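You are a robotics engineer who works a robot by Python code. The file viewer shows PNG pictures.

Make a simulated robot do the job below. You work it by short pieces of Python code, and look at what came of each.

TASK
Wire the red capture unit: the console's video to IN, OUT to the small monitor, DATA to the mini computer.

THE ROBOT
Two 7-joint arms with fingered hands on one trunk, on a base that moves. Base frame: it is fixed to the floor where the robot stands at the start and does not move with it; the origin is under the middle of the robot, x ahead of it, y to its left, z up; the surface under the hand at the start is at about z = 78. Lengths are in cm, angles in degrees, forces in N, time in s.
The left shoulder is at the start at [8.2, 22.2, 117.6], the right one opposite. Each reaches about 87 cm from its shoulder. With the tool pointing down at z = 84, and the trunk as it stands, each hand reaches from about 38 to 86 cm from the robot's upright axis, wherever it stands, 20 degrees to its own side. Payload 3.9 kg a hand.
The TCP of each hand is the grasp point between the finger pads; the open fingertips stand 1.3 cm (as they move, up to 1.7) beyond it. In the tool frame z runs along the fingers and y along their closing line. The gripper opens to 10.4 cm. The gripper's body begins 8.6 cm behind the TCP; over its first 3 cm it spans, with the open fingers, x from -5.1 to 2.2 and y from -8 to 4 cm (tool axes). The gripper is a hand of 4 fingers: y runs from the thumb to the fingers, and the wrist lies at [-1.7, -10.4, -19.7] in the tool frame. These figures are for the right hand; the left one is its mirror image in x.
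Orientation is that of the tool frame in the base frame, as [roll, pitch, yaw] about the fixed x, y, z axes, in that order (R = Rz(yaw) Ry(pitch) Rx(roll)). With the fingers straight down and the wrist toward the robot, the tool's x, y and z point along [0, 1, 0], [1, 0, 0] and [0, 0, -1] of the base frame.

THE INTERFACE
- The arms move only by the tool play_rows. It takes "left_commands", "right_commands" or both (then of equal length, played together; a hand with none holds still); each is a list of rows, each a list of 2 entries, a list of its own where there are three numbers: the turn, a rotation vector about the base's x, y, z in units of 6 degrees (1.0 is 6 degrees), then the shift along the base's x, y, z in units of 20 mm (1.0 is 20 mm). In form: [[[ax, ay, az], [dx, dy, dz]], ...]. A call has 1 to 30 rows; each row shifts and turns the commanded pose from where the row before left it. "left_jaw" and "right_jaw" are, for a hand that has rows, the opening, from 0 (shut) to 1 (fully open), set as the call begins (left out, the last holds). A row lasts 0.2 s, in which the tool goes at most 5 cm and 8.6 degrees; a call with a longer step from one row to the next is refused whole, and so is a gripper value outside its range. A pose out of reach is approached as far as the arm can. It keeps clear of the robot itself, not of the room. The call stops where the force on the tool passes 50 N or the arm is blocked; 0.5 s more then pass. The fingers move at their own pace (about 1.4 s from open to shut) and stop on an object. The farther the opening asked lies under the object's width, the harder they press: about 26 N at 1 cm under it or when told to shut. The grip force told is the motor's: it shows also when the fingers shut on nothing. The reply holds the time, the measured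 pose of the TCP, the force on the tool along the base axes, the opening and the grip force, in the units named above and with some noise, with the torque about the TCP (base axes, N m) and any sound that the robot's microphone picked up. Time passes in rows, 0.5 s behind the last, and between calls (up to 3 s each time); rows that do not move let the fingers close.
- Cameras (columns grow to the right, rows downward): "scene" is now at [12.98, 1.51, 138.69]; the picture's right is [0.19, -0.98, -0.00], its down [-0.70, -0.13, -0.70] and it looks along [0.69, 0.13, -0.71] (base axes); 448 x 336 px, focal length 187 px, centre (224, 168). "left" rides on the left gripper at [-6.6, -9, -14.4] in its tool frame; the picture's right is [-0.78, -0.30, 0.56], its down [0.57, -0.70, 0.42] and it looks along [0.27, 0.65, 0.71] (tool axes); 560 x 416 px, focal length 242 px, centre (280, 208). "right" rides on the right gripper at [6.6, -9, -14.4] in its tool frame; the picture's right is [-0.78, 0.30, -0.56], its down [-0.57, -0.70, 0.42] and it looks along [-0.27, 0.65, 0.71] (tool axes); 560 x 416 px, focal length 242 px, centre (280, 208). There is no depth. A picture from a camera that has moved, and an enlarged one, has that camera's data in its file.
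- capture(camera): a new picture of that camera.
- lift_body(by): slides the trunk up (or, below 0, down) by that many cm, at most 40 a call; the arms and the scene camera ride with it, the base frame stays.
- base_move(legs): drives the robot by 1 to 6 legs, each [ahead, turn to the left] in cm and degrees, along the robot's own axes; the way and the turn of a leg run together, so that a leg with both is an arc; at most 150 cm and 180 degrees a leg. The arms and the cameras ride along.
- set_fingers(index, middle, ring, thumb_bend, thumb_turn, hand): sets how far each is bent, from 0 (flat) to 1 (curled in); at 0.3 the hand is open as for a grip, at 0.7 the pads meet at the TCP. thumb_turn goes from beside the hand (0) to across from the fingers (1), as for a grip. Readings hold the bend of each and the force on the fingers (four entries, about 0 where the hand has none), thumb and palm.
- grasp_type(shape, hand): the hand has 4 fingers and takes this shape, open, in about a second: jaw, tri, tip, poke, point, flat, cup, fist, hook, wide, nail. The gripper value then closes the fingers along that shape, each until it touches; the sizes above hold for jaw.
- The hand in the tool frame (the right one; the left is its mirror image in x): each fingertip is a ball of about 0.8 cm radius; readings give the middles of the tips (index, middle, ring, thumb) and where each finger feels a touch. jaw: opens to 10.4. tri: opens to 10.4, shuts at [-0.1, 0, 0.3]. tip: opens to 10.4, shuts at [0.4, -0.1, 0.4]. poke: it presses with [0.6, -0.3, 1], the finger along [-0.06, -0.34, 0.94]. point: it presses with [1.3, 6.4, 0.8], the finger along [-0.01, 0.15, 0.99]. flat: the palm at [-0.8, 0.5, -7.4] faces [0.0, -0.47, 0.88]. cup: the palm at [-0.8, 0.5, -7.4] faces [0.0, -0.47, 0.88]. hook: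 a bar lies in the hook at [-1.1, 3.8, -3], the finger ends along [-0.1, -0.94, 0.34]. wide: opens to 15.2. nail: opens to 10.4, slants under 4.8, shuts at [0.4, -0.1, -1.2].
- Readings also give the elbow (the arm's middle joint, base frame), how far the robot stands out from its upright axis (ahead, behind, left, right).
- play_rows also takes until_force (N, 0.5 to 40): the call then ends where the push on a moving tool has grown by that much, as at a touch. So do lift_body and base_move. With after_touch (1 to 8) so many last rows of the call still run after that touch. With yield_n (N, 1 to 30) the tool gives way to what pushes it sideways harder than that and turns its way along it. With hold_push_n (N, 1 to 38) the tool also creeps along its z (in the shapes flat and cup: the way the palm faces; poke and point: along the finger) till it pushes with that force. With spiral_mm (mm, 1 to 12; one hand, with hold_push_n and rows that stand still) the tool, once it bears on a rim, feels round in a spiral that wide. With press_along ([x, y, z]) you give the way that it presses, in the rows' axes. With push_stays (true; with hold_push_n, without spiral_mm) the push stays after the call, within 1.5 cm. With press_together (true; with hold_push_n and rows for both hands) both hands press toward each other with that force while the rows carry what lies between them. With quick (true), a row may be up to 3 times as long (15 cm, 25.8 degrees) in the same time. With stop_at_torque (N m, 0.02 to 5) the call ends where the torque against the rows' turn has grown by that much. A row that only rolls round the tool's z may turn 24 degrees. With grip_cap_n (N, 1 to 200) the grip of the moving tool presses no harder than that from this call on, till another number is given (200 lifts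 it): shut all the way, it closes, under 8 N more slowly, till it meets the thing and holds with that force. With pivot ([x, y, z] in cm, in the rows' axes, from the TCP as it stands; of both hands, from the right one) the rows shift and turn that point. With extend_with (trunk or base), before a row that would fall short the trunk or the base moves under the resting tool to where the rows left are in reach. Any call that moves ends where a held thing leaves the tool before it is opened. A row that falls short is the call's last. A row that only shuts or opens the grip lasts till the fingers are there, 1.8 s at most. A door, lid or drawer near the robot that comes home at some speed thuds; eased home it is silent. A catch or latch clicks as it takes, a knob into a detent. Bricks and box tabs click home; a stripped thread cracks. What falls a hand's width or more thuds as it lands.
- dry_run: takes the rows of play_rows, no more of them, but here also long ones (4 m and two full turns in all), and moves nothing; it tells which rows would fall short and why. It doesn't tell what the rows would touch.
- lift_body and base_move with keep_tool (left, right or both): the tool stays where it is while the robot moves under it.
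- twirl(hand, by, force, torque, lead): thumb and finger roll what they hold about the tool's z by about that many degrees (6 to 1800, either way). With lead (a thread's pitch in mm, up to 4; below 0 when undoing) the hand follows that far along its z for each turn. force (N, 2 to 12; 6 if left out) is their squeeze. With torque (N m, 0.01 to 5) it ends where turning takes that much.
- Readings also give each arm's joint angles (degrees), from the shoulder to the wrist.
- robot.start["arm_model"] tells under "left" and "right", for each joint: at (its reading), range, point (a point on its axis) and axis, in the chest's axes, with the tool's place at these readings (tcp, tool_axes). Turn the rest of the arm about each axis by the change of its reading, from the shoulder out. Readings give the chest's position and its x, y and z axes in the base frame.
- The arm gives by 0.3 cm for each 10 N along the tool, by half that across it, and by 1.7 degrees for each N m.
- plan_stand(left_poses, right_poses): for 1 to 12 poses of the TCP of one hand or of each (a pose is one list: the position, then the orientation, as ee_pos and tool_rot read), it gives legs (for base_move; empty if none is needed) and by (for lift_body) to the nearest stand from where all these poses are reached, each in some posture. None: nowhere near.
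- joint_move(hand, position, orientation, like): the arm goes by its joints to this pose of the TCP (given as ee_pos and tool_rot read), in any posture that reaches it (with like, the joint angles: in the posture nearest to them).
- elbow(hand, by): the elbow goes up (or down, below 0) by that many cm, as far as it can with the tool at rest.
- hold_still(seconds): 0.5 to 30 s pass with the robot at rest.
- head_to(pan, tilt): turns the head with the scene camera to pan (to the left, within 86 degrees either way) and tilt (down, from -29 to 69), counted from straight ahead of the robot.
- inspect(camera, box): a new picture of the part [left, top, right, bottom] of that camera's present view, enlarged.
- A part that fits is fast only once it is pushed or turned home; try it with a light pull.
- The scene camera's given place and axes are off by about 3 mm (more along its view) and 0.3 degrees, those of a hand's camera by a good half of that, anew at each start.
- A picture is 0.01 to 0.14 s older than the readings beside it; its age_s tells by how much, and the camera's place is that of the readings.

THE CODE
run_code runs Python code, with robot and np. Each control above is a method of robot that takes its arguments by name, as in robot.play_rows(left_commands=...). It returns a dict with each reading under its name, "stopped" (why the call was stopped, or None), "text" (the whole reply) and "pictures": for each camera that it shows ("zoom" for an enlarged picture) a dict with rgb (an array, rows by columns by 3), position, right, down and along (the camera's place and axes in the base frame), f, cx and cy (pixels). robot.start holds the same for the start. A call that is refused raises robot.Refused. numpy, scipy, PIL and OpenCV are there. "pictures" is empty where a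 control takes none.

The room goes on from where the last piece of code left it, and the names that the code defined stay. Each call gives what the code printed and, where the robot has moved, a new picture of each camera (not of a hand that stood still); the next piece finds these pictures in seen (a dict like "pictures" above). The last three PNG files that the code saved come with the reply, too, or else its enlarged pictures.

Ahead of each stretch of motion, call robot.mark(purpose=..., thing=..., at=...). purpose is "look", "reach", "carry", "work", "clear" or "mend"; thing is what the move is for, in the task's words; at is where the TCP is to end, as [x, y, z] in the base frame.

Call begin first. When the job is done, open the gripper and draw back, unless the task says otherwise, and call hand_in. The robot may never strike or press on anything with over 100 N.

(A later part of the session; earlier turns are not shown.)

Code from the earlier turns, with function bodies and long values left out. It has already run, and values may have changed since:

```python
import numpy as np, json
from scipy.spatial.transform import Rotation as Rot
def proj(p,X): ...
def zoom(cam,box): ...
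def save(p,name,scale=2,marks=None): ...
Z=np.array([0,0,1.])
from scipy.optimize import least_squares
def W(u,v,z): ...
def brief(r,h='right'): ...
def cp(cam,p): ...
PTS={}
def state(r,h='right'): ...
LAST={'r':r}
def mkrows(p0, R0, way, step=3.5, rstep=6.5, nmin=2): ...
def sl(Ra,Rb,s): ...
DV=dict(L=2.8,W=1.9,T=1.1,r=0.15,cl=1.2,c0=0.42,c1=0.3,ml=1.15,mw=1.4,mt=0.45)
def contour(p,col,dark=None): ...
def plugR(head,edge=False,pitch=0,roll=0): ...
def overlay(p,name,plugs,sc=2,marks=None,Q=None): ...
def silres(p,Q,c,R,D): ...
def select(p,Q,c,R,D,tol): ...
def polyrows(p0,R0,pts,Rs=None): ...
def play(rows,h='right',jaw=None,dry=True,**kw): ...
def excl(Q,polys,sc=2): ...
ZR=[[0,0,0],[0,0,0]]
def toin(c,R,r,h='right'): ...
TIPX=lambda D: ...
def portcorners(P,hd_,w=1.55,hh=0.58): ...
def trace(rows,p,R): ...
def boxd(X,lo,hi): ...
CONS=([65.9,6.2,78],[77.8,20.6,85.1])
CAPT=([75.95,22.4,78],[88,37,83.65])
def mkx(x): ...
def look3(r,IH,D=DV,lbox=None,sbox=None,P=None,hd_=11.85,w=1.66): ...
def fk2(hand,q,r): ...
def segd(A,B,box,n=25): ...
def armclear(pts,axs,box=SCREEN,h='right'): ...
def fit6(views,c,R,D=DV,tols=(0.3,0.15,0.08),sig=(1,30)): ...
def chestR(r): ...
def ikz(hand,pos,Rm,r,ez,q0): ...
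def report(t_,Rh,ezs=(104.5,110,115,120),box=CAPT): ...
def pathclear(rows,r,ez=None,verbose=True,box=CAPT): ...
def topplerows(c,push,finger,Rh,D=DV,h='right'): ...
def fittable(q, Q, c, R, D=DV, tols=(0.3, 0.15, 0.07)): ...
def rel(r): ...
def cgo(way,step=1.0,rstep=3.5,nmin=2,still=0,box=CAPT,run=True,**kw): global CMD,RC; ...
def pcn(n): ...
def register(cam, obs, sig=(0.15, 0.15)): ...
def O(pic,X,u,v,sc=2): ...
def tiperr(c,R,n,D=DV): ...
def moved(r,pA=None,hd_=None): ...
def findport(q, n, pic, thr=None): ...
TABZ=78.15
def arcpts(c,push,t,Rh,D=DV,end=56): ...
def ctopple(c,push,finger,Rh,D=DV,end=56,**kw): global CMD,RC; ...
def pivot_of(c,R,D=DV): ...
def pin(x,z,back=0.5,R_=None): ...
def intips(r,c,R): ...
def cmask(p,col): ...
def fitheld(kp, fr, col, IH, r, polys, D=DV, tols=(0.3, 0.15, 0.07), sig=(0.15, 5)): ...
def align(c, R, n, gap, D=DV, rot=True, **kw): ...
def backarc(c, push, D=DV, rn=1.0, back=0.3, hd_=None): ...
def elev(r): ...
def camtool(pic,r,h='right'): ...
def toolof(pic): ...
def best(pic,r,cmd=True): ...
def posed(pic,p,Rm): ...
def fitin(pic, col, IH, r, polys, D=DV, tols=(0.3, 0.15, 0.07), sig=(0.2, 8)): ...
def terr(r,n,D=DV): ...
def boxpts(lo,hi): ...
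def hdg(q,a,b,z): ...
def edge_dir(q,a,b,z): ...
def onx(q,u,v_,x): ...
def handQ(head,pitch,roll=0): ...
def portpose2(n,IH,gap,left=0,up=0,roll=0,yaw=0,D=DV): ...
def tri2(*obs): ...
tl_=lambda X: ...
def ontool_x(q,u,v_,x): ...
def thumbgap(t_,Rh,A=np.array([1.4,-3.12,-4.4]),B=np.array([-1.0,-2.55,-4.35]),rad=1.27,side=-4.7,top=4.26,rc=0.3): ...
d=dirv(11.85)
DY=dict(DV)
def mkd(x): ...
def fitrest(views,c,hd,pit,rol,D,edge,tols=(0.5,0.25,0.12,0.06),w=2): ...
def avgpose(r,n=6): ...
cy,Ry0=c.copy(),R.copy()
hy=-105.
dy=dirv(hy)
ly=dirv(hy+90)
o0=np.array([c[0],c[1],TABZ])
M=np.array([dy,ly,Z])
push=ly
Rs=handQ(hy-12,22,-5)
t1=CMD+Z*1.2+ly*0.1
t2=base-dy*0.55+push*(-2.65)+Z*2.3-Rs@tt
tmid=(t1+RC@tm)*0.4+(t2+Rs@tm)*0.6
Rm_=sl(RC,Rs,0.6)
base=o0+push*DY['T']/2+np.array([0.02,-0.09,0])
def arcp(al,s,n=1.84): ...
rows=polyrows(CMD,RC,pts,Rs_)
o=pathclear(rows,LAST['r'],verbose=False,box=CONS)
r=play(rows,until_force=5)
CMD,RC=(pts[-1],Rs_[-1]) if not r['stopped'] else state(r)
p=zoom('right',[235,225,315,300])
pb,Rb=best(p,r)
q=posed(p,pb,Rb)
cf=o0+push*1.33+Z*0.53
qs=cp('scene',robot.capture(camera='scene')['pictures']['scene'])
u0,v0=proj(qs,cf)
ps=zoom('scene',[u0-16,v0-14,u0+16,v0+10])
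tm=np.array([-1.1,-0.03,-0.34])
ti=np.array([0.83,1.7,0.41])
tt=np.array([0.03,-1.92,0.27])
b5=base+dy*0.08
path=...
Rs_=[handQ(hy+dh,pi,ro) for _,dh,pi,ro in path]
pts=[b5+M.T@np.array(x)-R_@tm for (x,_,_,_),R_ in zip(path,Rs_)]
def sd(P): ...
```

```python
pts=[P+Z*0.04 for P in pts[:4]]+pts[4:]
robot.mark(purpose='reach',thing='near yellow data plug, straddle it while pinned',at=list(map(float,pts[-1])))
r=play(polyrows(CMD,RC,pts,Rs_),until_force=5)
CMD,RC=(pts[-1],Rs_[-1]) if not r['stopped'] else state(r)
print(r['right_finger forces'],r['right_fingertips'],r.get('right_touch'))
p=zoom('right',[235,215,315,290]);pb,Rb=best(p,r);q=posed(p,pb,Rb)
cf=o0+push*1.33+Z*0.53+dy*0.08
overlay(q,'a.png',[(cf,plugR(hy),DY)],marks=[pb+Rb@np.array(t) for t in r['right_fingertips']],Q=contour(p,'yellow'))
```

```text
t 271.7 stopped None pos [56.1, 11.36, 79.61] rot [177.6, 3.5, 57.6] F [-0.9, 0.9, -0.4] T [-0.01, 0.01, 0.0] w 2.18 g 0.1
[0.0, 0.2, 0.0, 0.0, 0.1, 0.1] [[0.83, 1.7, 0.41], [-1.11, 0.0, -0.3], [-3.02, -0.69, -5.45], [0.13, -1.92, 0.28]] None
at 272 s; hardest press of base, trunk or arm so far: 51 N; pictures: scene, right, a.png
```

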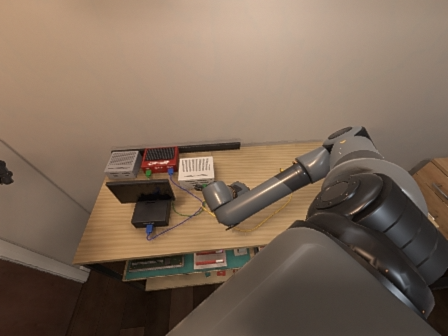

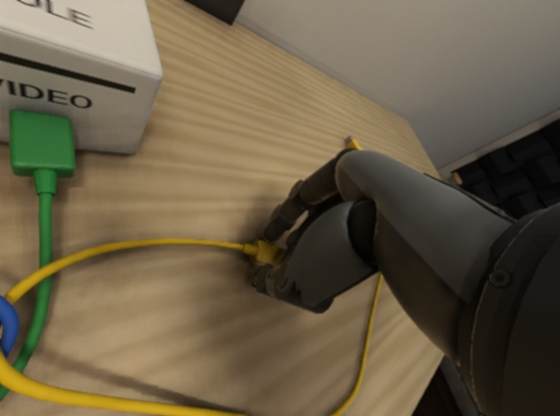

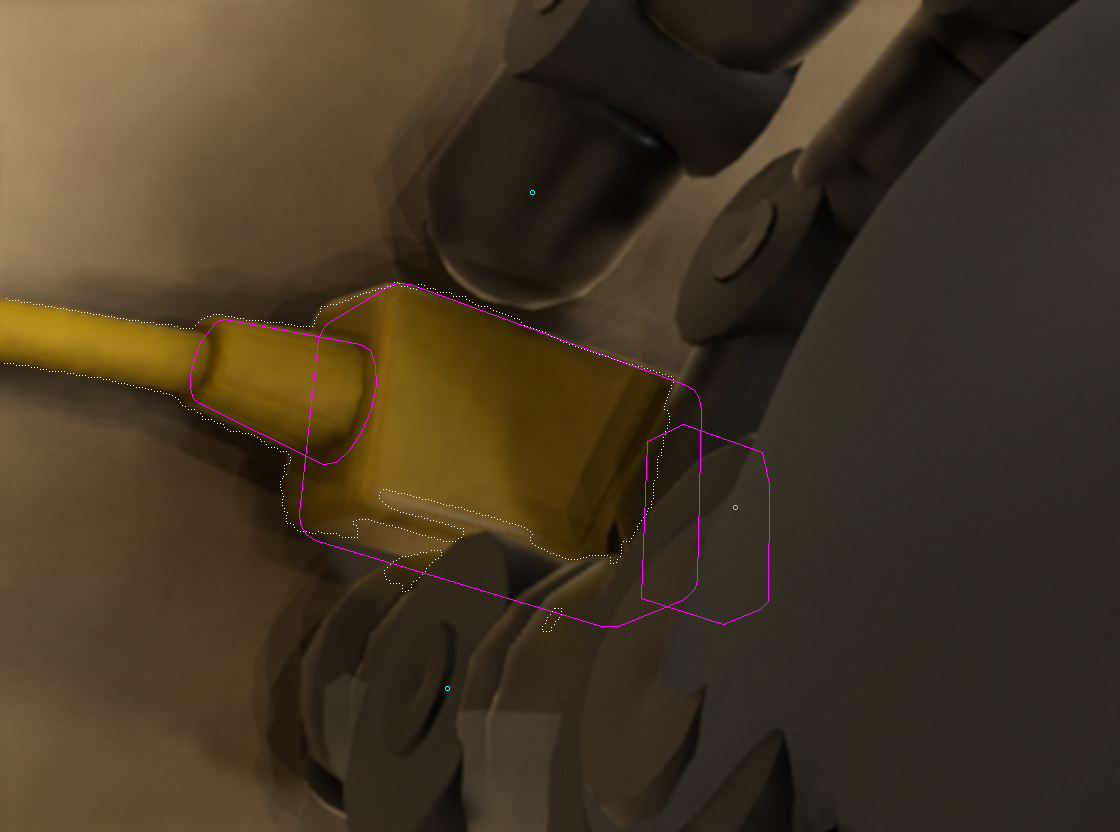

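```python
t1=CMD-Z*0.27
robot.mark(purpose='reach',thing='near yellow data plug, pinch across its width',at=list(map(float,t1)))
r=play(polyrows(CMD,RC,[CMD-Z*0.15,t1]),grip_cap_n=16);CMD=t1
print(r['right_finger forces'],r['right_fingertips'],r.get('right_touch'))
r=robot.set_fingers(index=0.72,thumb_bend=0.72,hand='right');LAST['r']=r;brief(r);print(r['right_bend'],r['right_finger forces'],r['right_fingertips'],r.get('right_touch'))
p=zoom('right',[235,215,315,290]);pb,Rb=best(p,r);q=posed(p,pb,Rb)
overlay(q,'a.png',[(cf,plugR(hy),DY)],marks=[pb+Rb@np.array(t) for t in r['right_fingertips']],Q=contour(p,'yellow'))
```

```text
t 272.3 stopped None pos [56.15, 11.3, 79.43] rot [177.5, 3.4, 57.7] F [-0.4, 0.1, 3.2] T [-0.02, 0.03, -0.01] w 2.18 g 1.6
[0.1, 3.2, 0.1, 0.0, 0.0, 0.0] [[0.83, 1.7, 0.41], [-1.09, -0.16, -0.42], [-3.02, -0.69, -5.45], [0.13, -1.92, 0.28]] [None, [-0.81, -0.12, 0.36], None, None]
t 273.5 stopped None pos [56.09, 11.57, 79.43] rot [177.5, 3.5, 57.7] F [-1.4, 0.3, 3.3] T [-0.01, -0.04, -0.03] w 1.19 g 12.7
[0.61, 0.74, 0.95, 0.7, 1.0] [9.6, 3.7, 0.1, 0.1, 11.3, 0.0] [[0.83, 1.84, 0.51], [-1.13, -0.09, -0.28], [-3.02, -0.69, -5.45], [0.34, -0.89, 0.32]] [[0.66, 1.32, 0.48], [-0.79, 0.03, 0.37], None, [0.47, -0.33, 0.36]]
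at 274 s; hardest press of base, trunk or arm so far: 51 N; pictures: scene, right, a.png
```

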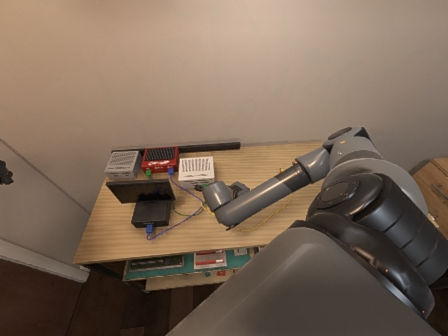

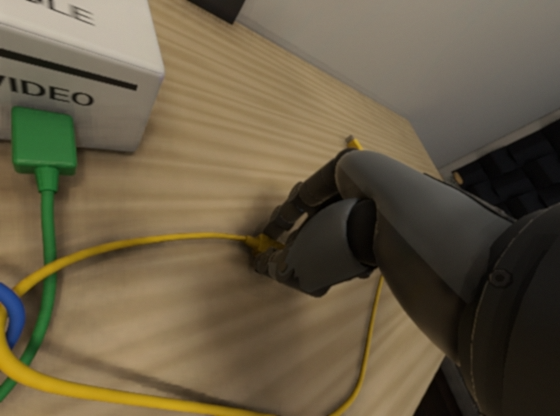

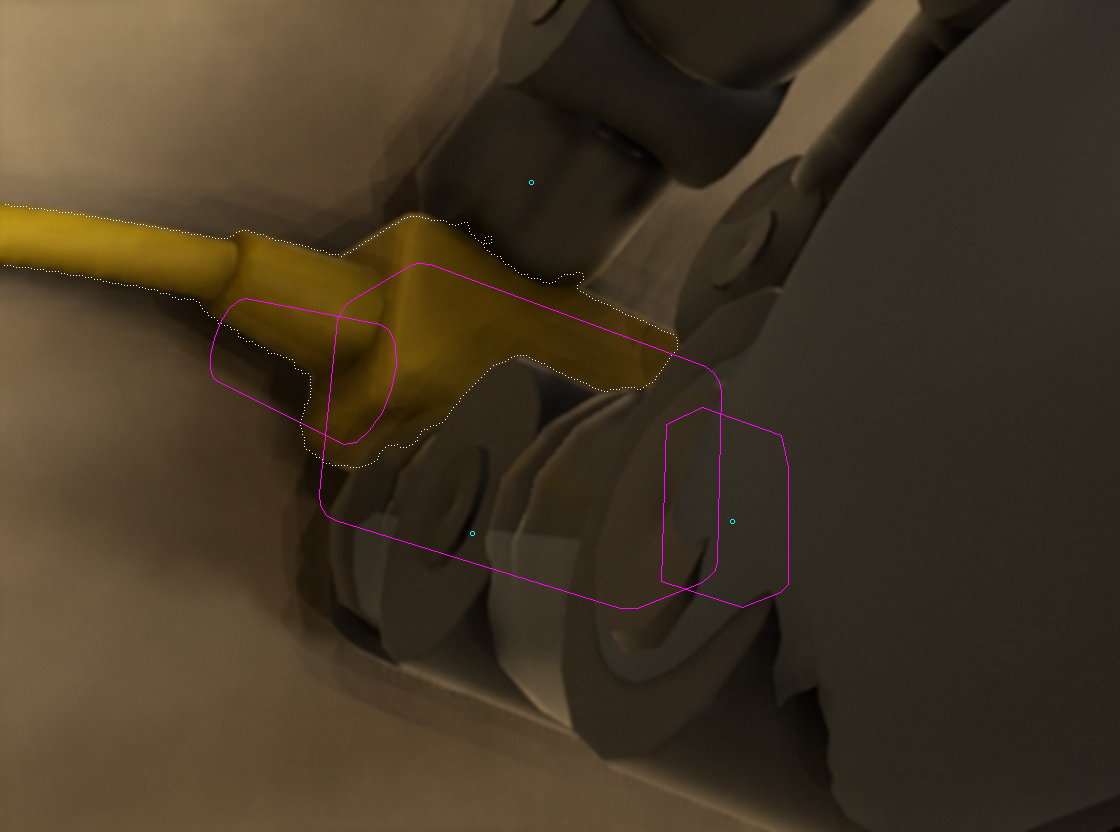

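```python
robot.mark(purpose='carry',thing='yellow data plug to the capture unit DATA',at=list(map(float,CMD+Z*2.5)))
t1=CMD+Z*0.12;t2=CMD+Z*2.5-dy*0.8
rows=polyrows(CMD,RC,[t1])+[ZR]*2+mkrows(t1,RC,[(t2,RC)],step=0.7)
r=play(rows,jaw=0,grip_cap_n=16);CMD=t2
print(r['right_bend'],r['right_finger forces'],r['right_fingertips'],r.get('right_touch'))
p=zoom('right',[235,215,315,290]);pb,Rb=best(p,r)
overlay(posed(p,pb,Rb),'a.png',[],Q=contour(p,'yellow'))
```

```text
t 275.9 stopped None pos [56.26, 12.1, 81.76] rot [177.6, 3.3, 57.6] F [-0.4, -0.8, -0.8] T [0.02, 0.0, -0.04] w 0.65 g 16.1
[0.62, 1.0, 1.0, 0.7, 1.0] [17.4, 0.1, 0.0, 0.0, 17.3, 0.1] [[0.7, 1.63, 0.52], [-1.1, -0.32, -5.68], [-2.97, -0.5, -6.4], [0.3, -0.94, 0.3]] [[0.65, 1.25, 0.49], None, None, [0.39, -0.38, 0.32]]
at 276 s; hardest press of base, trunk or arm so far: 51 N; pictures: scene, right, a.png
```

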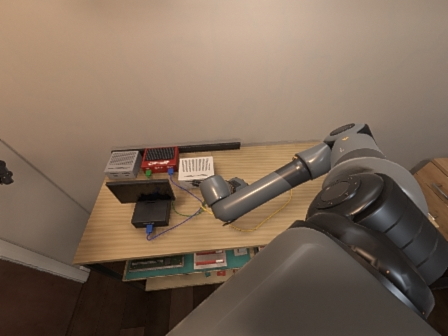

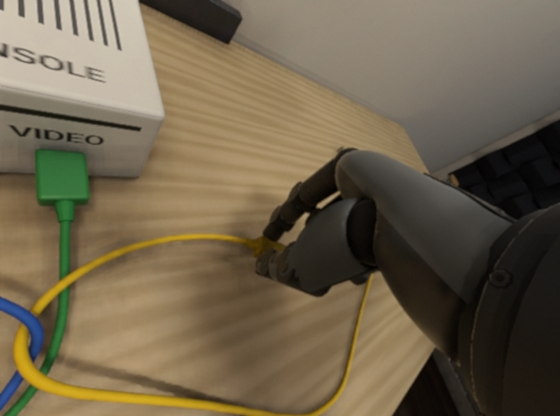

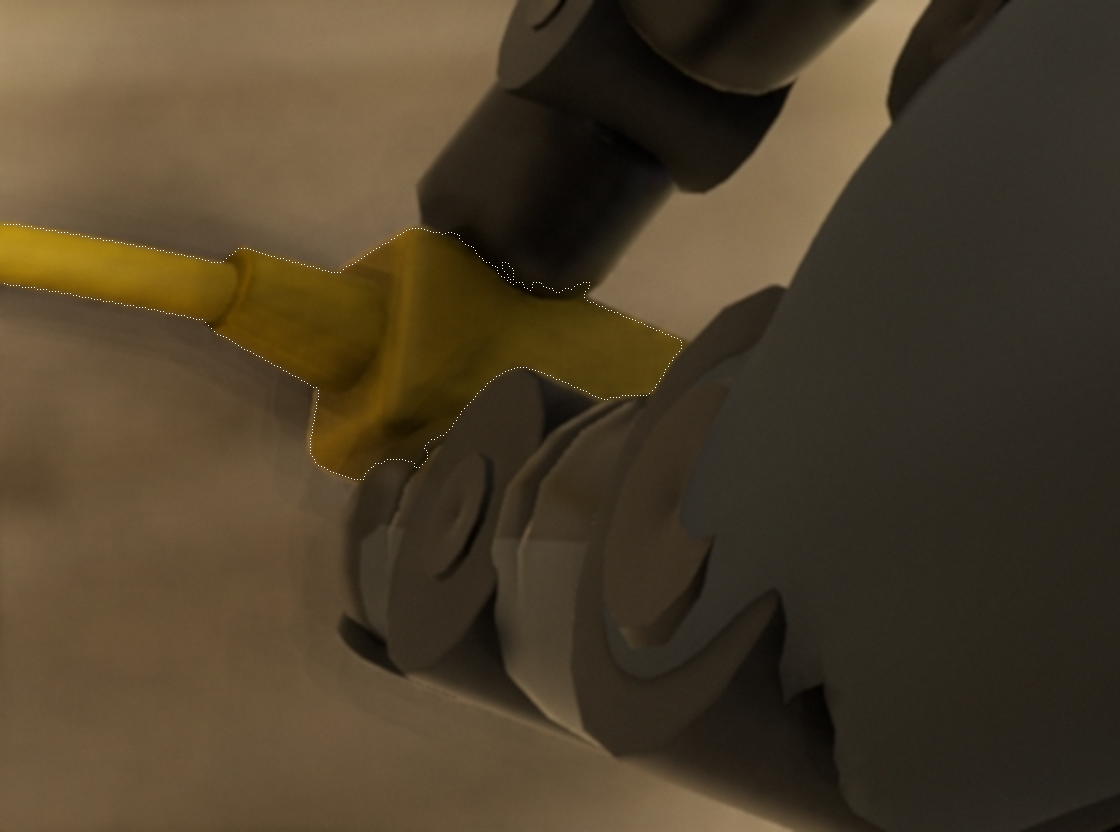

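```python
FPY=[[(0,0),(238,0),(238,250),(210,322),(150,400),(0,400)],[(440,150),(640,150),(592,298),(500,290),(440,240)],[(358,478),(400,430),(500,350),(600,380),(660,370),(684,345),(800,345),(800,832),(358,832)]]
Rp=plugR(hy);c0=pb+Rb@np.array([0.5,0.35,0.42])+dy*0.45-Z*0.33
IH=(Rb.T@(c0-pb),Rb.T@Rp)
IH,Q,q0=fitin(p,'yellow',IH,r,FPY,D=DY,sig=(0.3,10));print(IH)
overlay(q0,'a.png',[(IH[0],IH[1],DY)],Q=Q)
for gap in (1.0,0.5,-0.95):
    t_,Rh=portpose2('DATA',IH,gap,D=DY);print(Rot.from_matrix(Rh).as_euler('xyz',degrees=True),end=' ');report(t_,Rh,ezs=(108,114,120))
```

```text
dx [-0.02  0.06  0.24 -2.26 -1.14  4.32] sd [0.03 0.06 0.1  2.55 2.2  1.18] tips [array([-0.39,  1.22,  0.47]), array([-0.58, -1.37,  0.71])] touch [array([-0.43,  0.84,  0.5 ]), array([-0.55, -0.81,  0.68])]
(array([0.07, 0.53, 1.02]), array([[-0.97,  0.22, -0.04],
       [ 0.22,  0.97,  0.  ],
       [ 0.04, -0.01, -1.  ]]))
[180.     2.32 178.86] cam 2.8 knuckle 1.0 | ez 108(e0.0): [4.  3.4 6. ] ez 114(e0.0): [3.8 3.3 5.8] ez 120(e0.0): [3.6 3.7 5.8] 
[180.     2.32 178.86] cam 3.3 knuckle 0.7 | ez 108(e0.0): [4.5 3.9 6.5] ez 114(e0.0): [4.3 3.7 6.3] ez 120(e0.0): [4.1 4.1 6.2] 
[180.     2.32 178.86] cam 4.7 knuckle 0.7 | ez 108(e0.0): [5.7 5.5 8. ] ez 114(e0.0): [5.8 5.2 7.8] ez 120(e0.0): [5.7 5.1 7.7]
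at 276 s; hardest press of base, trunk or arm so far: 51 N; pictures: a.png
```

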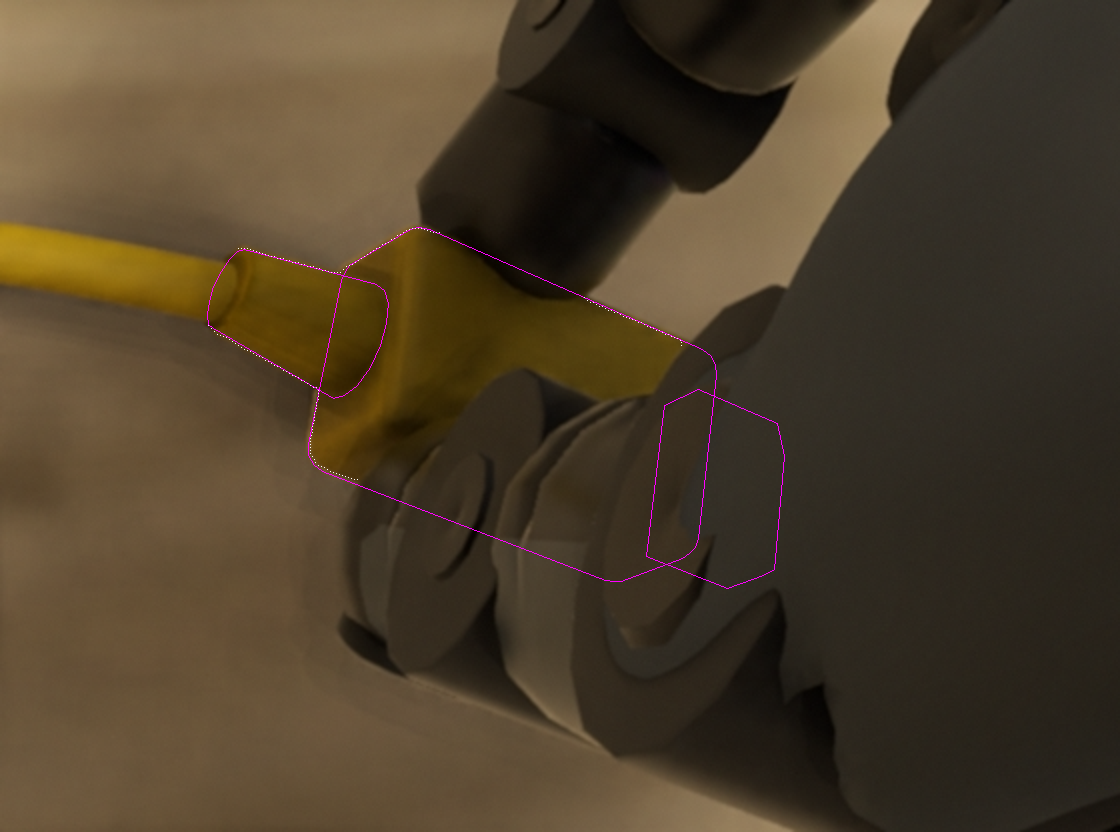

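```python
def hold(c,hd): Rh=plugR(hd)@IH[1].T;return (c-Rh@IH[0],Rh)
way=[hold(W(60.5,1.5,84.5),-80),hold(W(64,7,87),-45),hold(W(66.5,14,87.5),-8)]
o=cgo(way,step=2.2,rstep=6.5,box=CONS,run=False);print(o.round(1))
robot.mark(purpose='carry',thing='yellow data plug to the capture unit DATA',at=list(map(float,way[-1][0])))
r=cgo(way,step=2.2,rstep=6.5,box=CONS);print(r['right_finger forces'],r['right_elbow'])
ps=zoom('scene',[130,150,290,250]);save(ps,'a.png',2)
pl=zoom('left',[420,30,560,135]);save(pl,'b.png',2)
```

```text
min cam,knuckle,forearm,disc,wrist [ 6.94  4.85 14.25 14.63  9.99] 18
[[57.8 -0.9 82.1  7.  10.7 17.2 21.9 10. ]
 [58.2 -0.5 82.8  6.9 10.1 17.6 22.2 10.8]
 [58.6 -0.  83.7  7.1  9.2 18.1 22.3 11.9]
 [59.1  0.6 84.5  7.6  8.2 18.5 22.3 12.9]
 [59.7  1.2 85.2  8.2  7.3 18.7 22.2 13.9]
 [60.2  1.9 85.8  8.8  6.4 18.8 22.  14.7]
 [60.8  2.7 86.3  9.1  5.6 18.8 21.6 15.2]
 [61.5  3.6 86.9  9.4  5.  18.6 21.2 15.7]
 [62.2  4.6 87.4  9.6  4.9 18.3 20.6 16. ]
 [62.8  5.6 87.7  9.9  5.  18.  20.  16.1]
 [63.4  6.6 88.  10.2  5.3 17.6 19.4 16. ]
 [63.9  7.7 88.1 10.4  5.4 17.2 18.8 15.9]
 [64.4  8.7 88.3 10.6  5.6 16.7 18.1 15.6]
 [64.9  9.9 88.4 10.7  5.7 16.2 17.3 15.3]
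 [65.4 11.  88.4 10.8  5.7 15.6 16.5 14.9]
 [65.8 12.2 88.5 10.8  5.8 15.  15.6 14.5]
 [66.1 13.1 88.5 10.8  5.8 14.5 14.9 14.1]
 [66.2 13.5 88.5 10.8  5.8 14.3 14.6 13.9]]
min cam,knuckle,forearm,disc,wrist [ 6.94  4.85 14.25 14.63  9.99] 18
t 279.9 stopped None pos [61.29, 28.24, 88.49] rot [179.8, 2.4, 159.3] F [0.5, 0.2, -0.5] T [0.0, 0.04, -0.01] w 0.72 g 16.0
[18.3, 0.1, 0.0, 0.1, 18.4, 0.0] [55.53, -13.58, 123.69]
at 280 s; hardest press of base, trunk or arm so far: 51 N; pictures: scene, right, a.png, b.png
```

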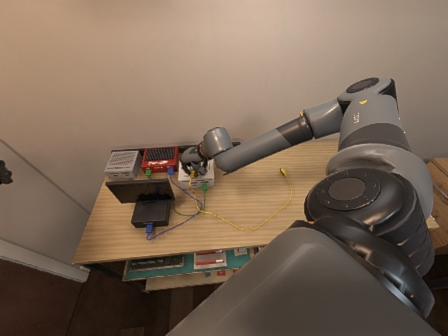

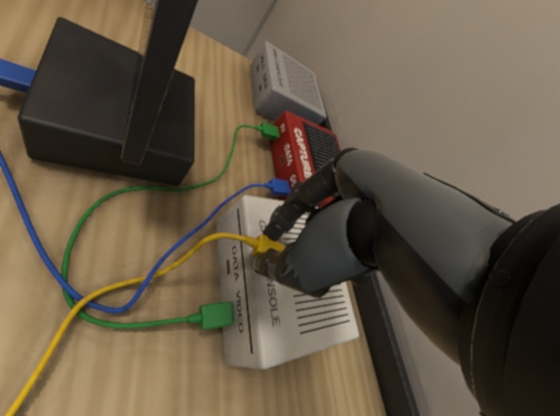

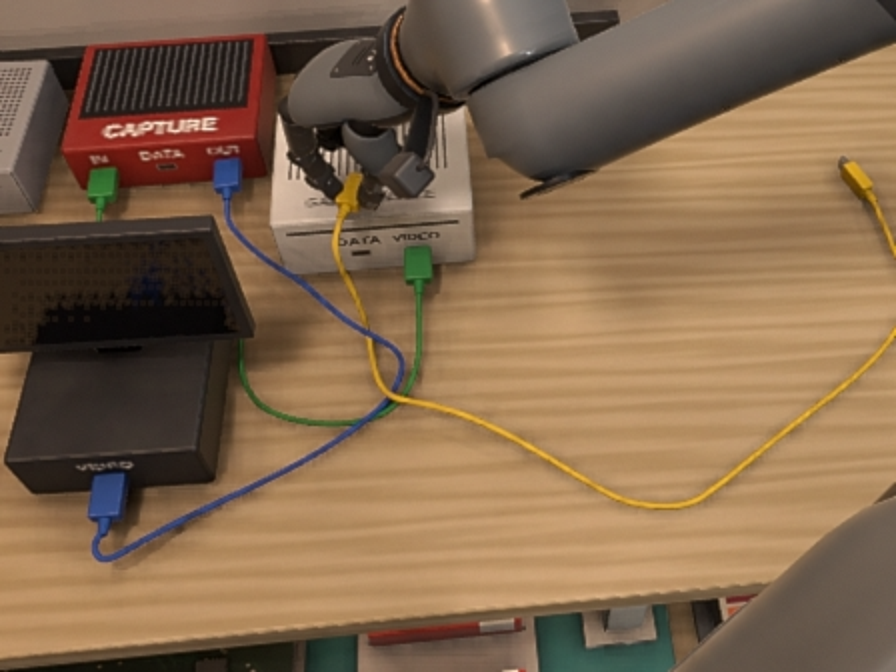

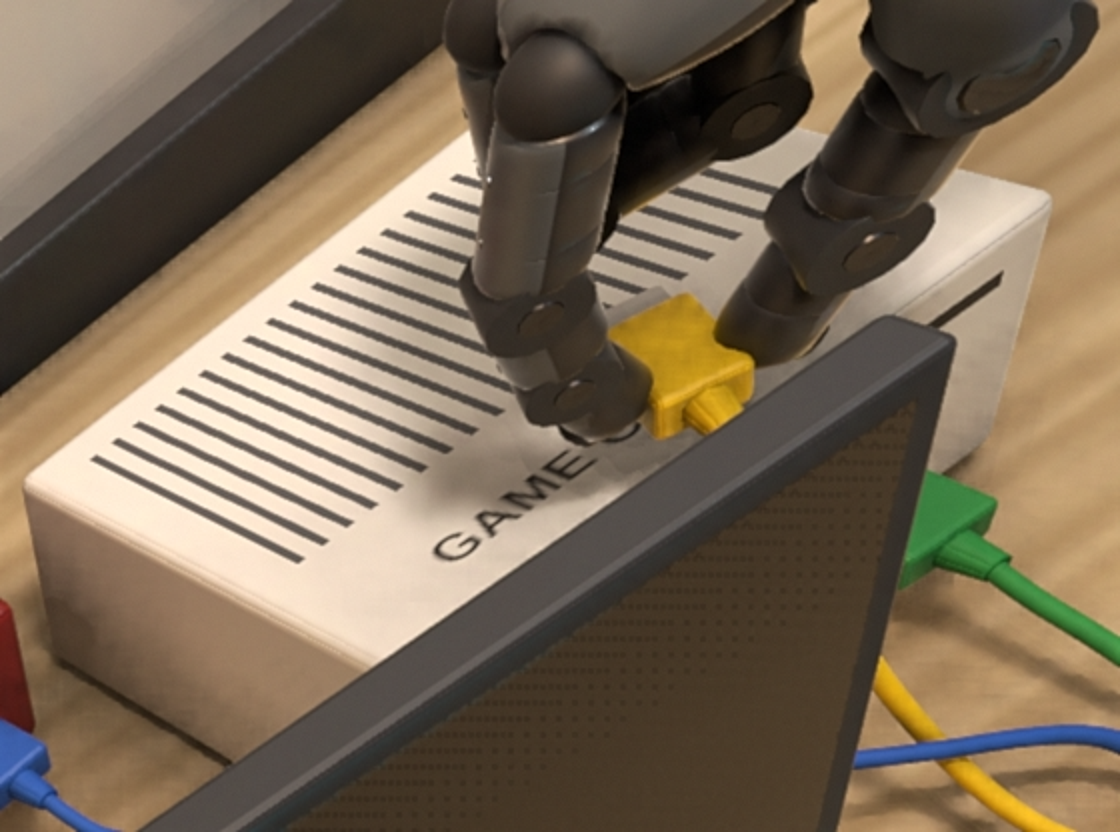

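```python
way=[hold(W(69,21,87.4),6),hold(W(71.3,27.5,86.3),11.85),portpose2('DATA',IH,1.1,up=2.3,D=DY)]
robot.mark(purpose='carry',thing='yellow data plug to the capture unit DATA',at=list(map(float,way[-1][0])))
r=cgo(way,step=1.2,rstep=4,box=CAPT,until_force=2.5,still=2);print(r['right_finger forces'],r['right_fingertips'],r['right_elbow'],r.get('right_mean force'))
p=zoom('right',[235,215,315,290]);pl=zoom('left',[365,95,435,147])
IH2,Q,q0=fitin(p,'yellow',IH,r,FPY,D=DY,sig=(0.3,10));pb,Rb=best(p,r);c,R=pb+Rb@IH2[0],Rb@IH2[1]
overlay(posed(p,pb,Rb),'a.png',[(c,R,DY)],Q=Q,marks=list(pcn('DATA')));overlay(cp('left',pl),'b.png',[(c,R,DY)],marks=list(pcn('DATA')),Q=contour(pl,'yellow'))
ps=zoom('scene',[130,150,290,250]);save(ps,'c.png',2)
```

```text
min cam,knuckle,forearm,disc,wrist [3.22 3.1  4.61 3.94 6.56] 18
t 288.0 stopped None pos [63.87, 44.95, 84.1] rot [179.9, 2.3, 178.9] F [-1.1, 0.2, -0.2] T [-0.01, -0.02, 0.05] w 0.77 g 15.9
[18.9, 0.0, 0.0, 0.0, 19.1, 0.0] [[0.83, 1.64, 0.53], [-1.09, -0.2, -5.67], [-2.97, -0.5, -6.4], [0.53, -0.92, 0.31]] [56.9, 4.04, 120.4] [0.45, -0.34, -0.4]
dx [ 0.12 -0.02 -0.06  6.09 -0.32  4.61] sd [0.03 0.06 0.09 2.16 2.07 1.25] tips [array([-0.49,  1.16,  0.51]), array([-0.57, -1.42,  0.48])] touch [array([-0.6 ,  0.87,  0.56]), array([-0.58, -0.8 ,  0.48])]
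at 288 s; hardest press of base, trunk or arm so far: 51 N; pictures: scene, right, a.png, b.png, c.png
```

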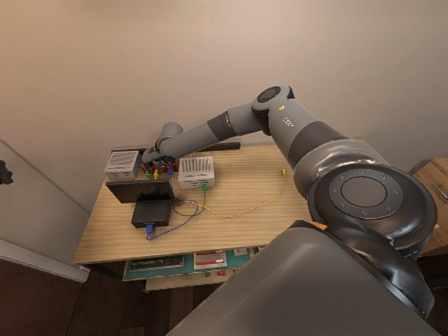

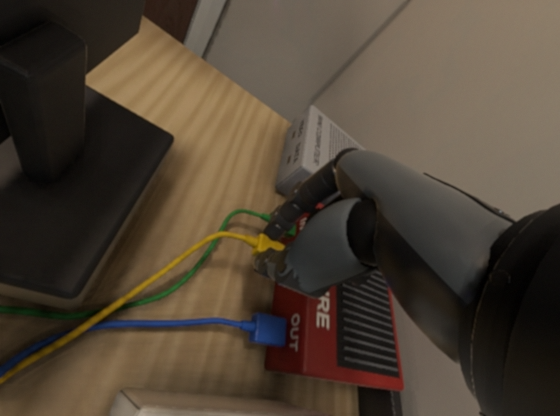

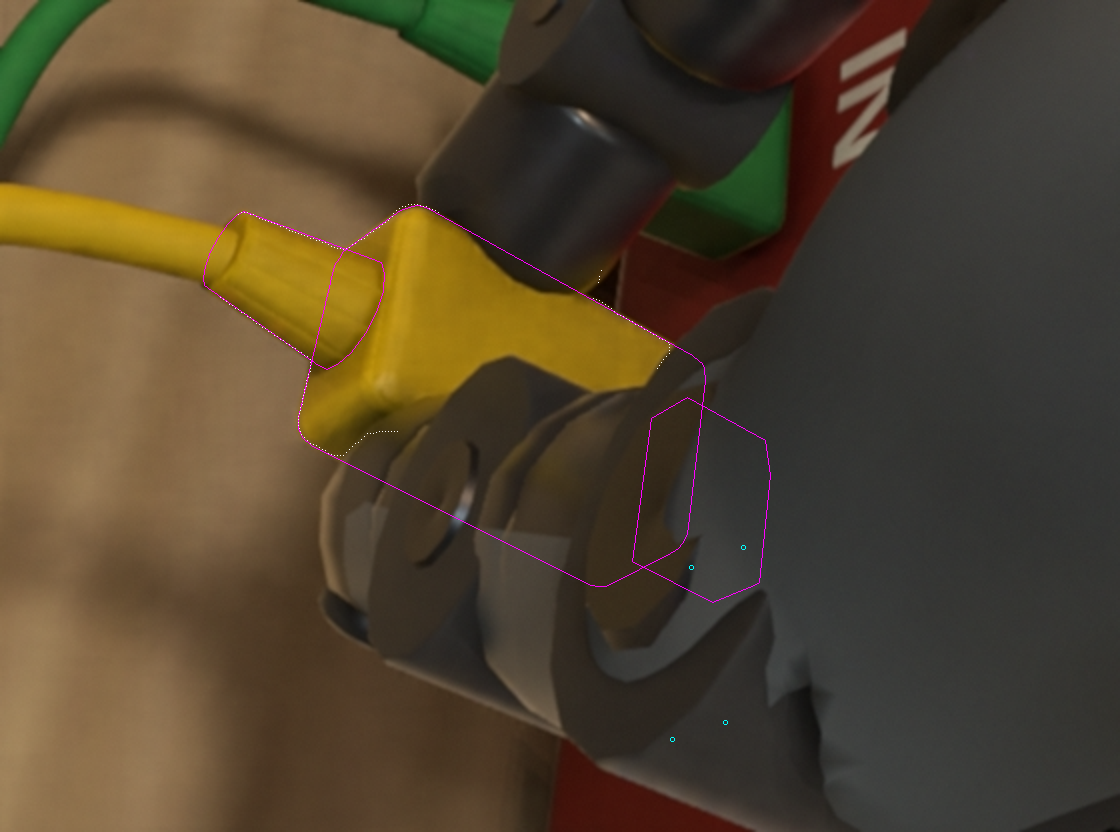

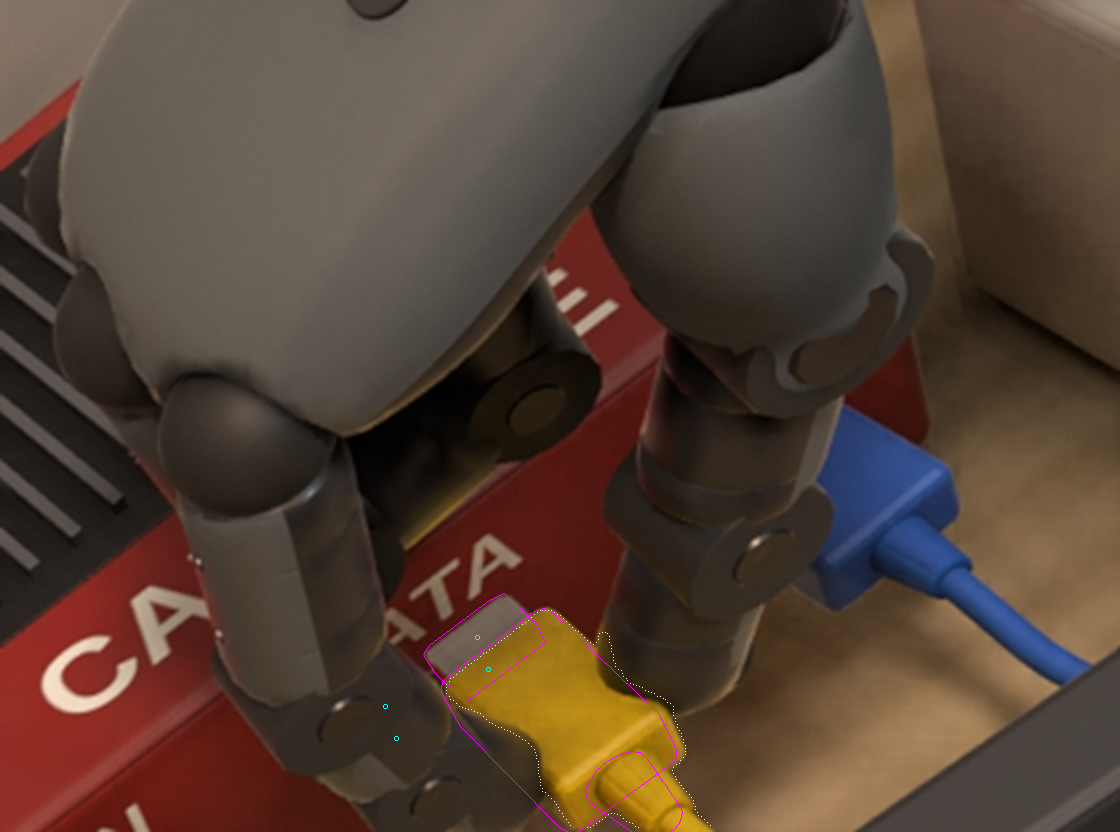

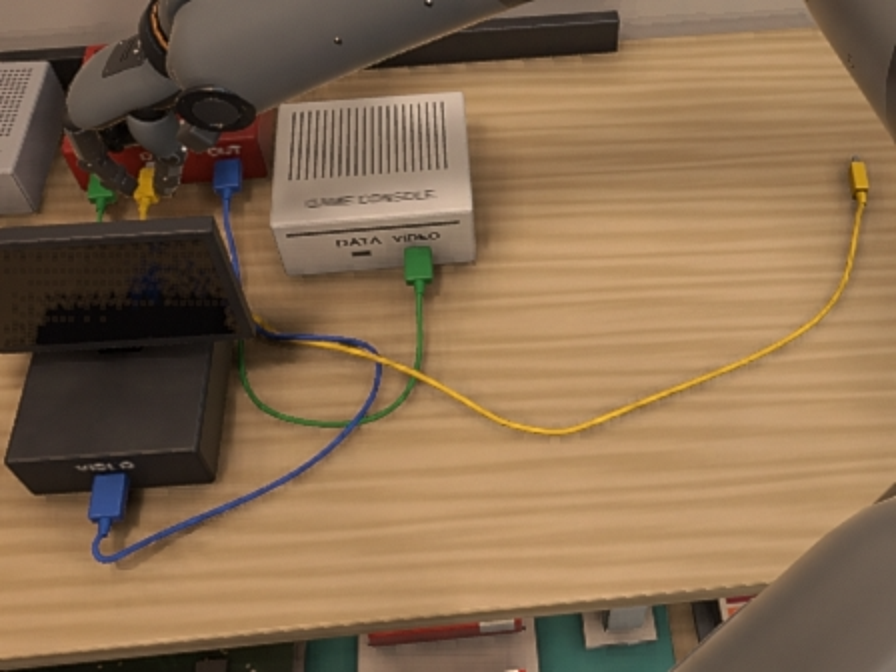

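```python
pl=zoom('left',[383,124,423,154]);ql=cp('left',pl);q=posed(p,pb,Rb)
overlay(ql,'b.png',[(c,R,DY)],Q=contour(pl,'yellow'))
```

```text
at 288 s; hardest press of base, trunk or arm so far: 51 N; pictures: b.png
```

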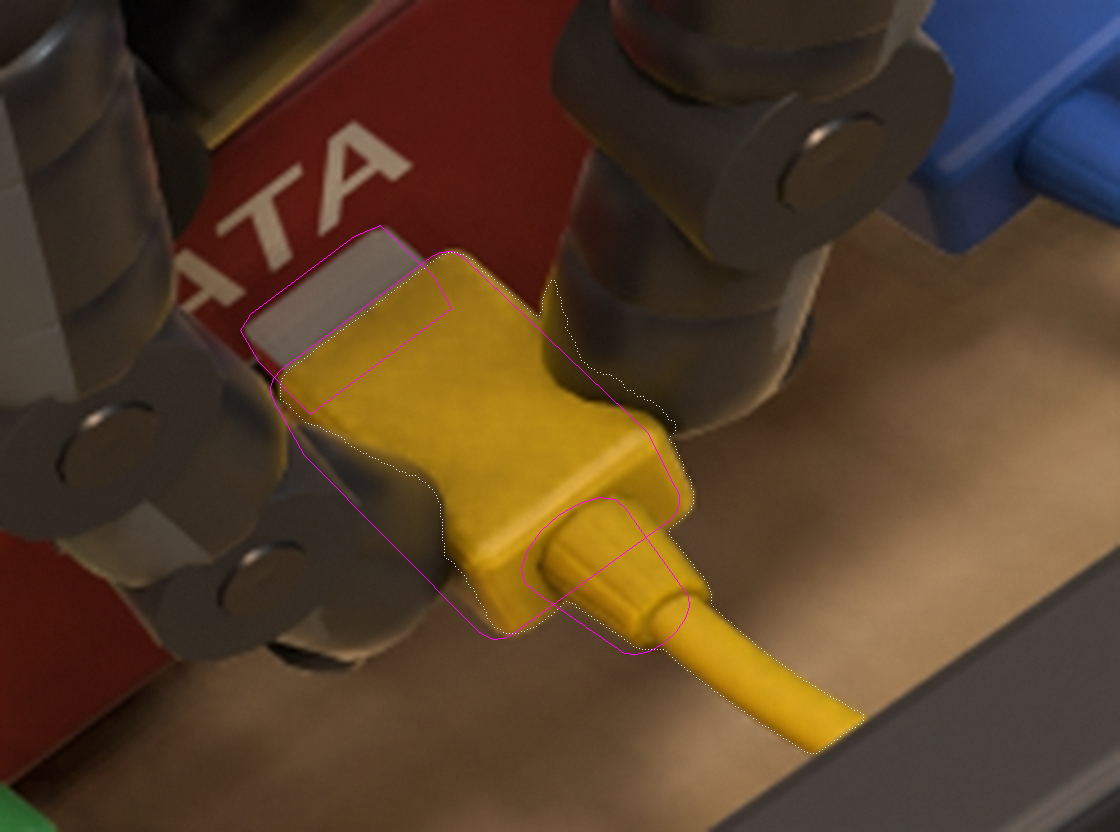

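```python
Ql=excl(contour(pl,'yellow'),[[(535,270),(700,270),(700,440),(665,440),(535,330)],[(290,412),(430,440),(470,560),(490,610),(440,620),(280,440)],[(712,595),(900,700),(850,800),(650,652)]])
def fitj(q,Q,ql,Ql,c,R,r,pb,Rb,D=DY):
    mid=pb+Rb@np.mean([r['right_fingertips'][i] for i in (0,3)]+[t for t in r.get('right_touch',[]) if t is not None],0)
    mk=lambda x:(c+x[:3],Rot.from_rotvec(np.radians(x[3:6])).as_matrix()@R,D);x=np.zeros(8)
    sh=lambda x:x[6]*ql['right']+x[7]*ql['down']
    for tol in (0.25,0.12,0.06):
        A=select(q,Q,*mk(x),tol);c_,R_,_=mk(x);B=select(ql,Ql,c_+sh(x),R_,D,tol)
        def f(x):
            c_,R_,_=mk(x)
            return np.r_[silres(q,A,c_,R_,D)/0.02*np.sqrt(25/max(25,len(A))),silres(ql,B,c_+sh(x),R_,D)/0.02*np.sqrt(25/max(25,len(B))),x[6:]/0.08,(mid-c_)@R_[:,1]/0.06]
        s_=least_squares(f,x,loss='soft_l1',x_scale=[1,1,1,20,20,20,1,1],max_nfev=30);x=s_.x
    c_,R_,_=mk(x);print('dx',x,'sd',np.sqrt(np.diag(np.linalg.inv(s_.jac.T@s_.jac))),'hpr',Rot.from_matrix(R_).as_euler('ZYX',degrees=True)*[1,-1,1]);return c_,R_,sh(x)
c,R,shl=fitj(q,Q,ql,Ql,c,R,r,pb,Rb);tiperr(c,R,'DATA',DY);intips(r,c,R)
overlay(q,'a.png',[(c,R,DY)],Q=Q);overlay(ql,'b.png',[(c+shl,R,DY)],Q=Ql)
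IH=(Rb.T@(c-pb),Rb.T@R);print(IH,CMD-pb)
pw=zoom('right',[240,290,320,370]);overlay(posed(pw,pb,Rb),'c.png',[(PTS['OUT']-d*1.37,plugR(11.85),DV)],marks=list(pcn('OUT')))
```

```text
dx [-0.03 -0.04  0.07 -0.41  0.73  0.88  0.06  0.03] sd [0.02 0.04 0.06 1.01 0.43 0.2  0.04 0.04] hpr [ 7.86 -1.52 -6.09]
tip ahead,left,up [-1.33 -0.05  2.34]
tips in plug [array([-0.45,  1.24,  0.41]), array([-0.57, -1.35,  0.36])] touch [array([-0.56,  0.94,  0.45]), array([-0.57, -0.73,  0.36])]
(array([0.22, 0.47, 0.88]), array([[-0.99,  0.16, -0.05],
       [ 0.16,  0.98,  0.11],
       [ 0.07,  0.1 , -0.99]])) [ 0.08 -0.11  0.03]
at 288 s; hardest press of base, trunk or arm so far: 51 N; pictures: a.png, b.png, c.png
```

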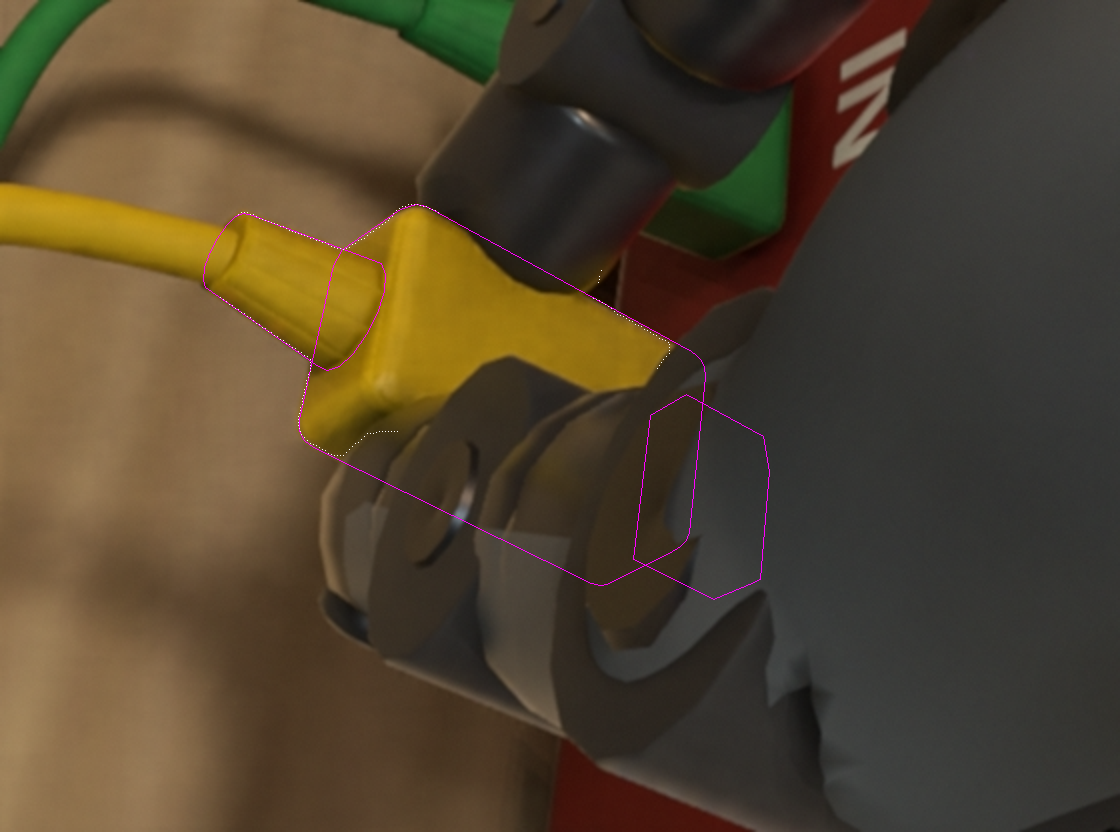

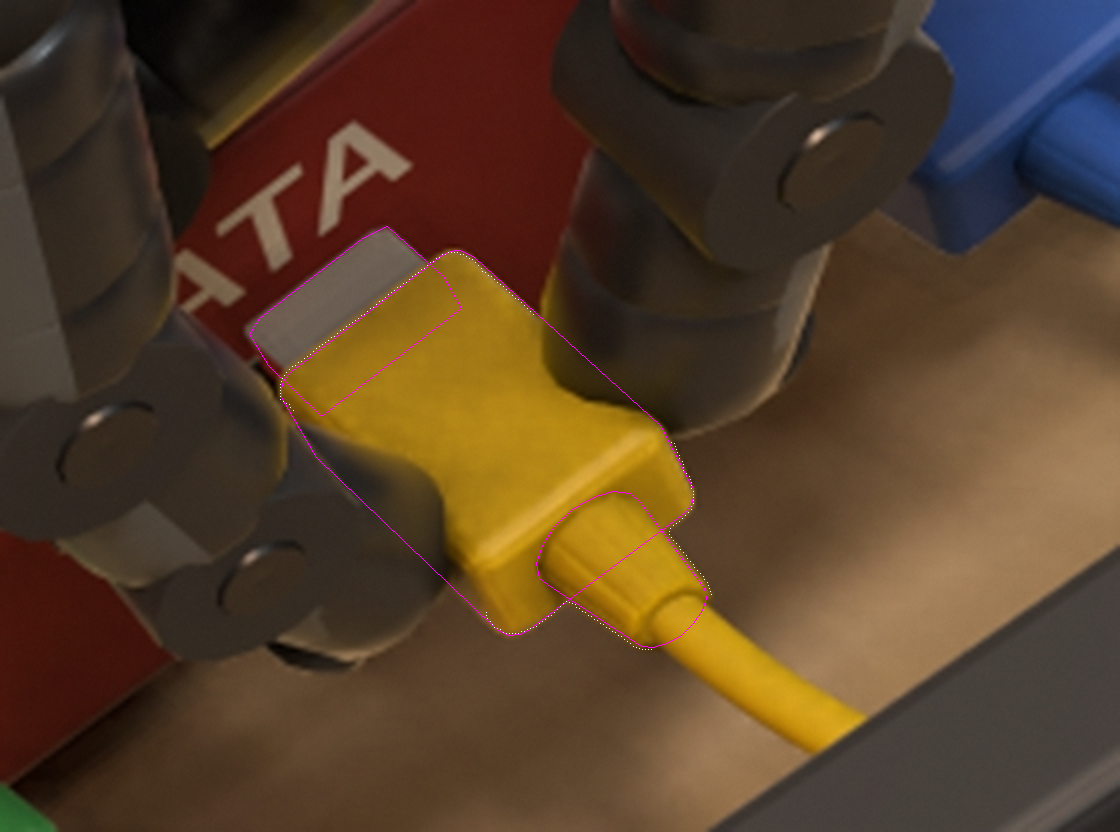

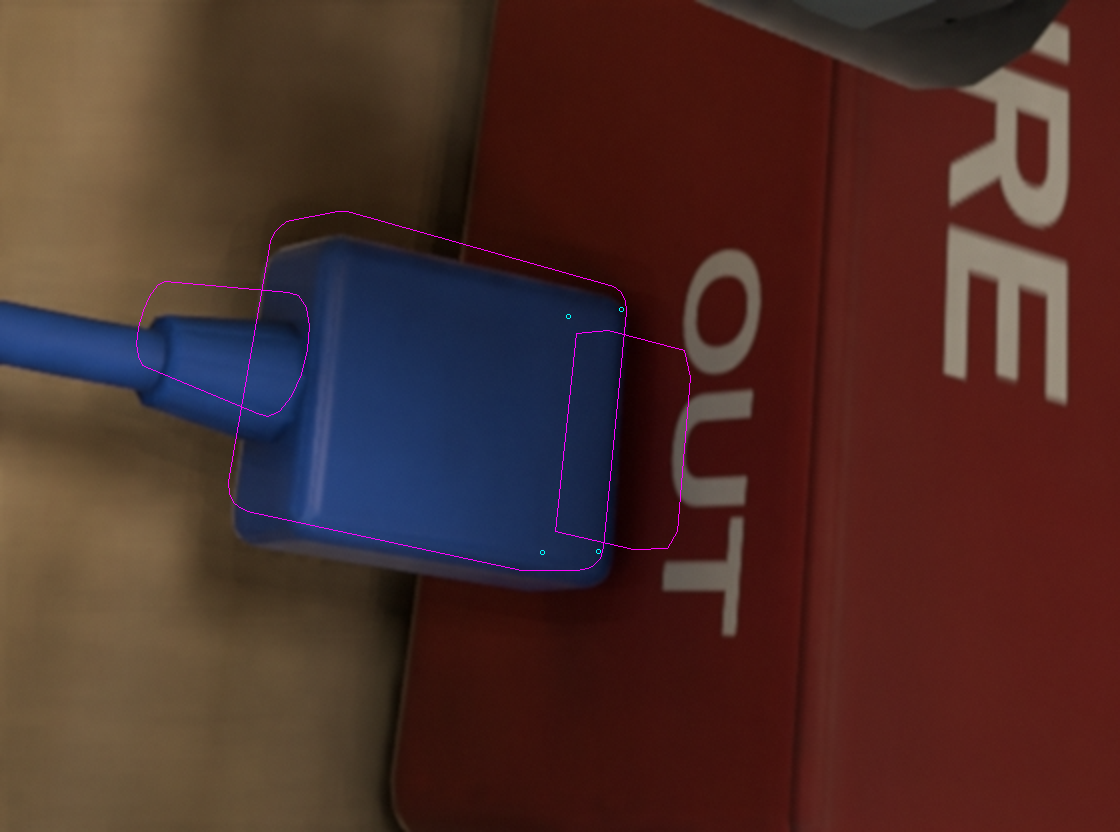

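```python
off=(CMD-pb)
t1,R1=portpose2('DATA',IH,0.8,left=-0.03,up=0.9,D=DY);t2,R2=portpose2('DATA',IH,0.45,left=-0.03,up=-0.02,D=DY)
report(portpose2('DATA',IH,-0.95,D=DY)[0],R2,ezs=(120,))
robot.mark(purpose='carry',thing='yellow data plug to the capture unit DATA',at=list(map(float,t2)))
r=cgo([(t1+off,R1),(t2+off,R2)],step=0.5,rstep=2.2,until_force=2.5,still=2);print(r['right_finger forces'],r.get('right_mean force'))
p=zoom('right',[235,215,315,290]);pl=zoom('left',[383,122,423,152]);pb,Rb=best(p,r);q=posed(p,pb,Rb);ql=cp('left',pl)
IH2,Q,q0=fitin(p,'yellow',IH,r,FPY,D=DY,sig=(0.08,3));c,R=pb+Rb@IH2[0],Rb@IH2[1];tiperr(c,R,'DATA',DY);print(Rot.from_matrix(R).as_euler('ZYX',degrees=True)*[1,-1,1],CMD-pb)
overlay(q,'a.png',[(c,R,DY)],Q=Q);overlay(ql,'b.png',[(c,R,DY)],marks=list(pcn('DATA')))
pw=zoom('right',[240,290,320,370]);overlay(posed(pw,pb,Rb),'c.png',[(PTS['OUT']-d*1.37,plugR(11.85),DV)],marks=list(pcn('OUT')))
```

```text
cam 5.3 knuckle 0.5 | ez 120(e0.0): [6.5 5.7 8.3] 
min cam,knuckle,forearm,disc,wrist [3.01 0.91 4.5  3.94 6.5 ] 8
t 290.2 stopped None pos [64.86, 44.92, 81.8] rot [174.0, 3.0, -177.7] F [0.5, -0.2, -0.2] T [-0.03, 0.01, 0.0] w 0.77 g 16.4
[19.0, 0.0, 0.0, 0.1, 18.8, 0.0] [-0.16, 0.02, -0.17]
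dx [-0.07  0.02 -0.01 -0.17 -0.37 -1.42] sd [0.02 0.03 0.05 1.76 1.68 0.93] tips [array([-0.48,  1.22,  0.44]), array([-0.42, -1.21,  0.39])] touch [array([-0.42,  0.78,  0.45]), array([-0.43, -0.8 ,  0.46])]
tip ahead,left,up [-0.32  0.    0.11]
[13.06  0.61 -0.21] [ 0.02 -0.1  -0.07]
at 290 s; hardest press of base, trunk or arm so far: 51 N; pictures: scene, right, a.png, b.png, c.png
```

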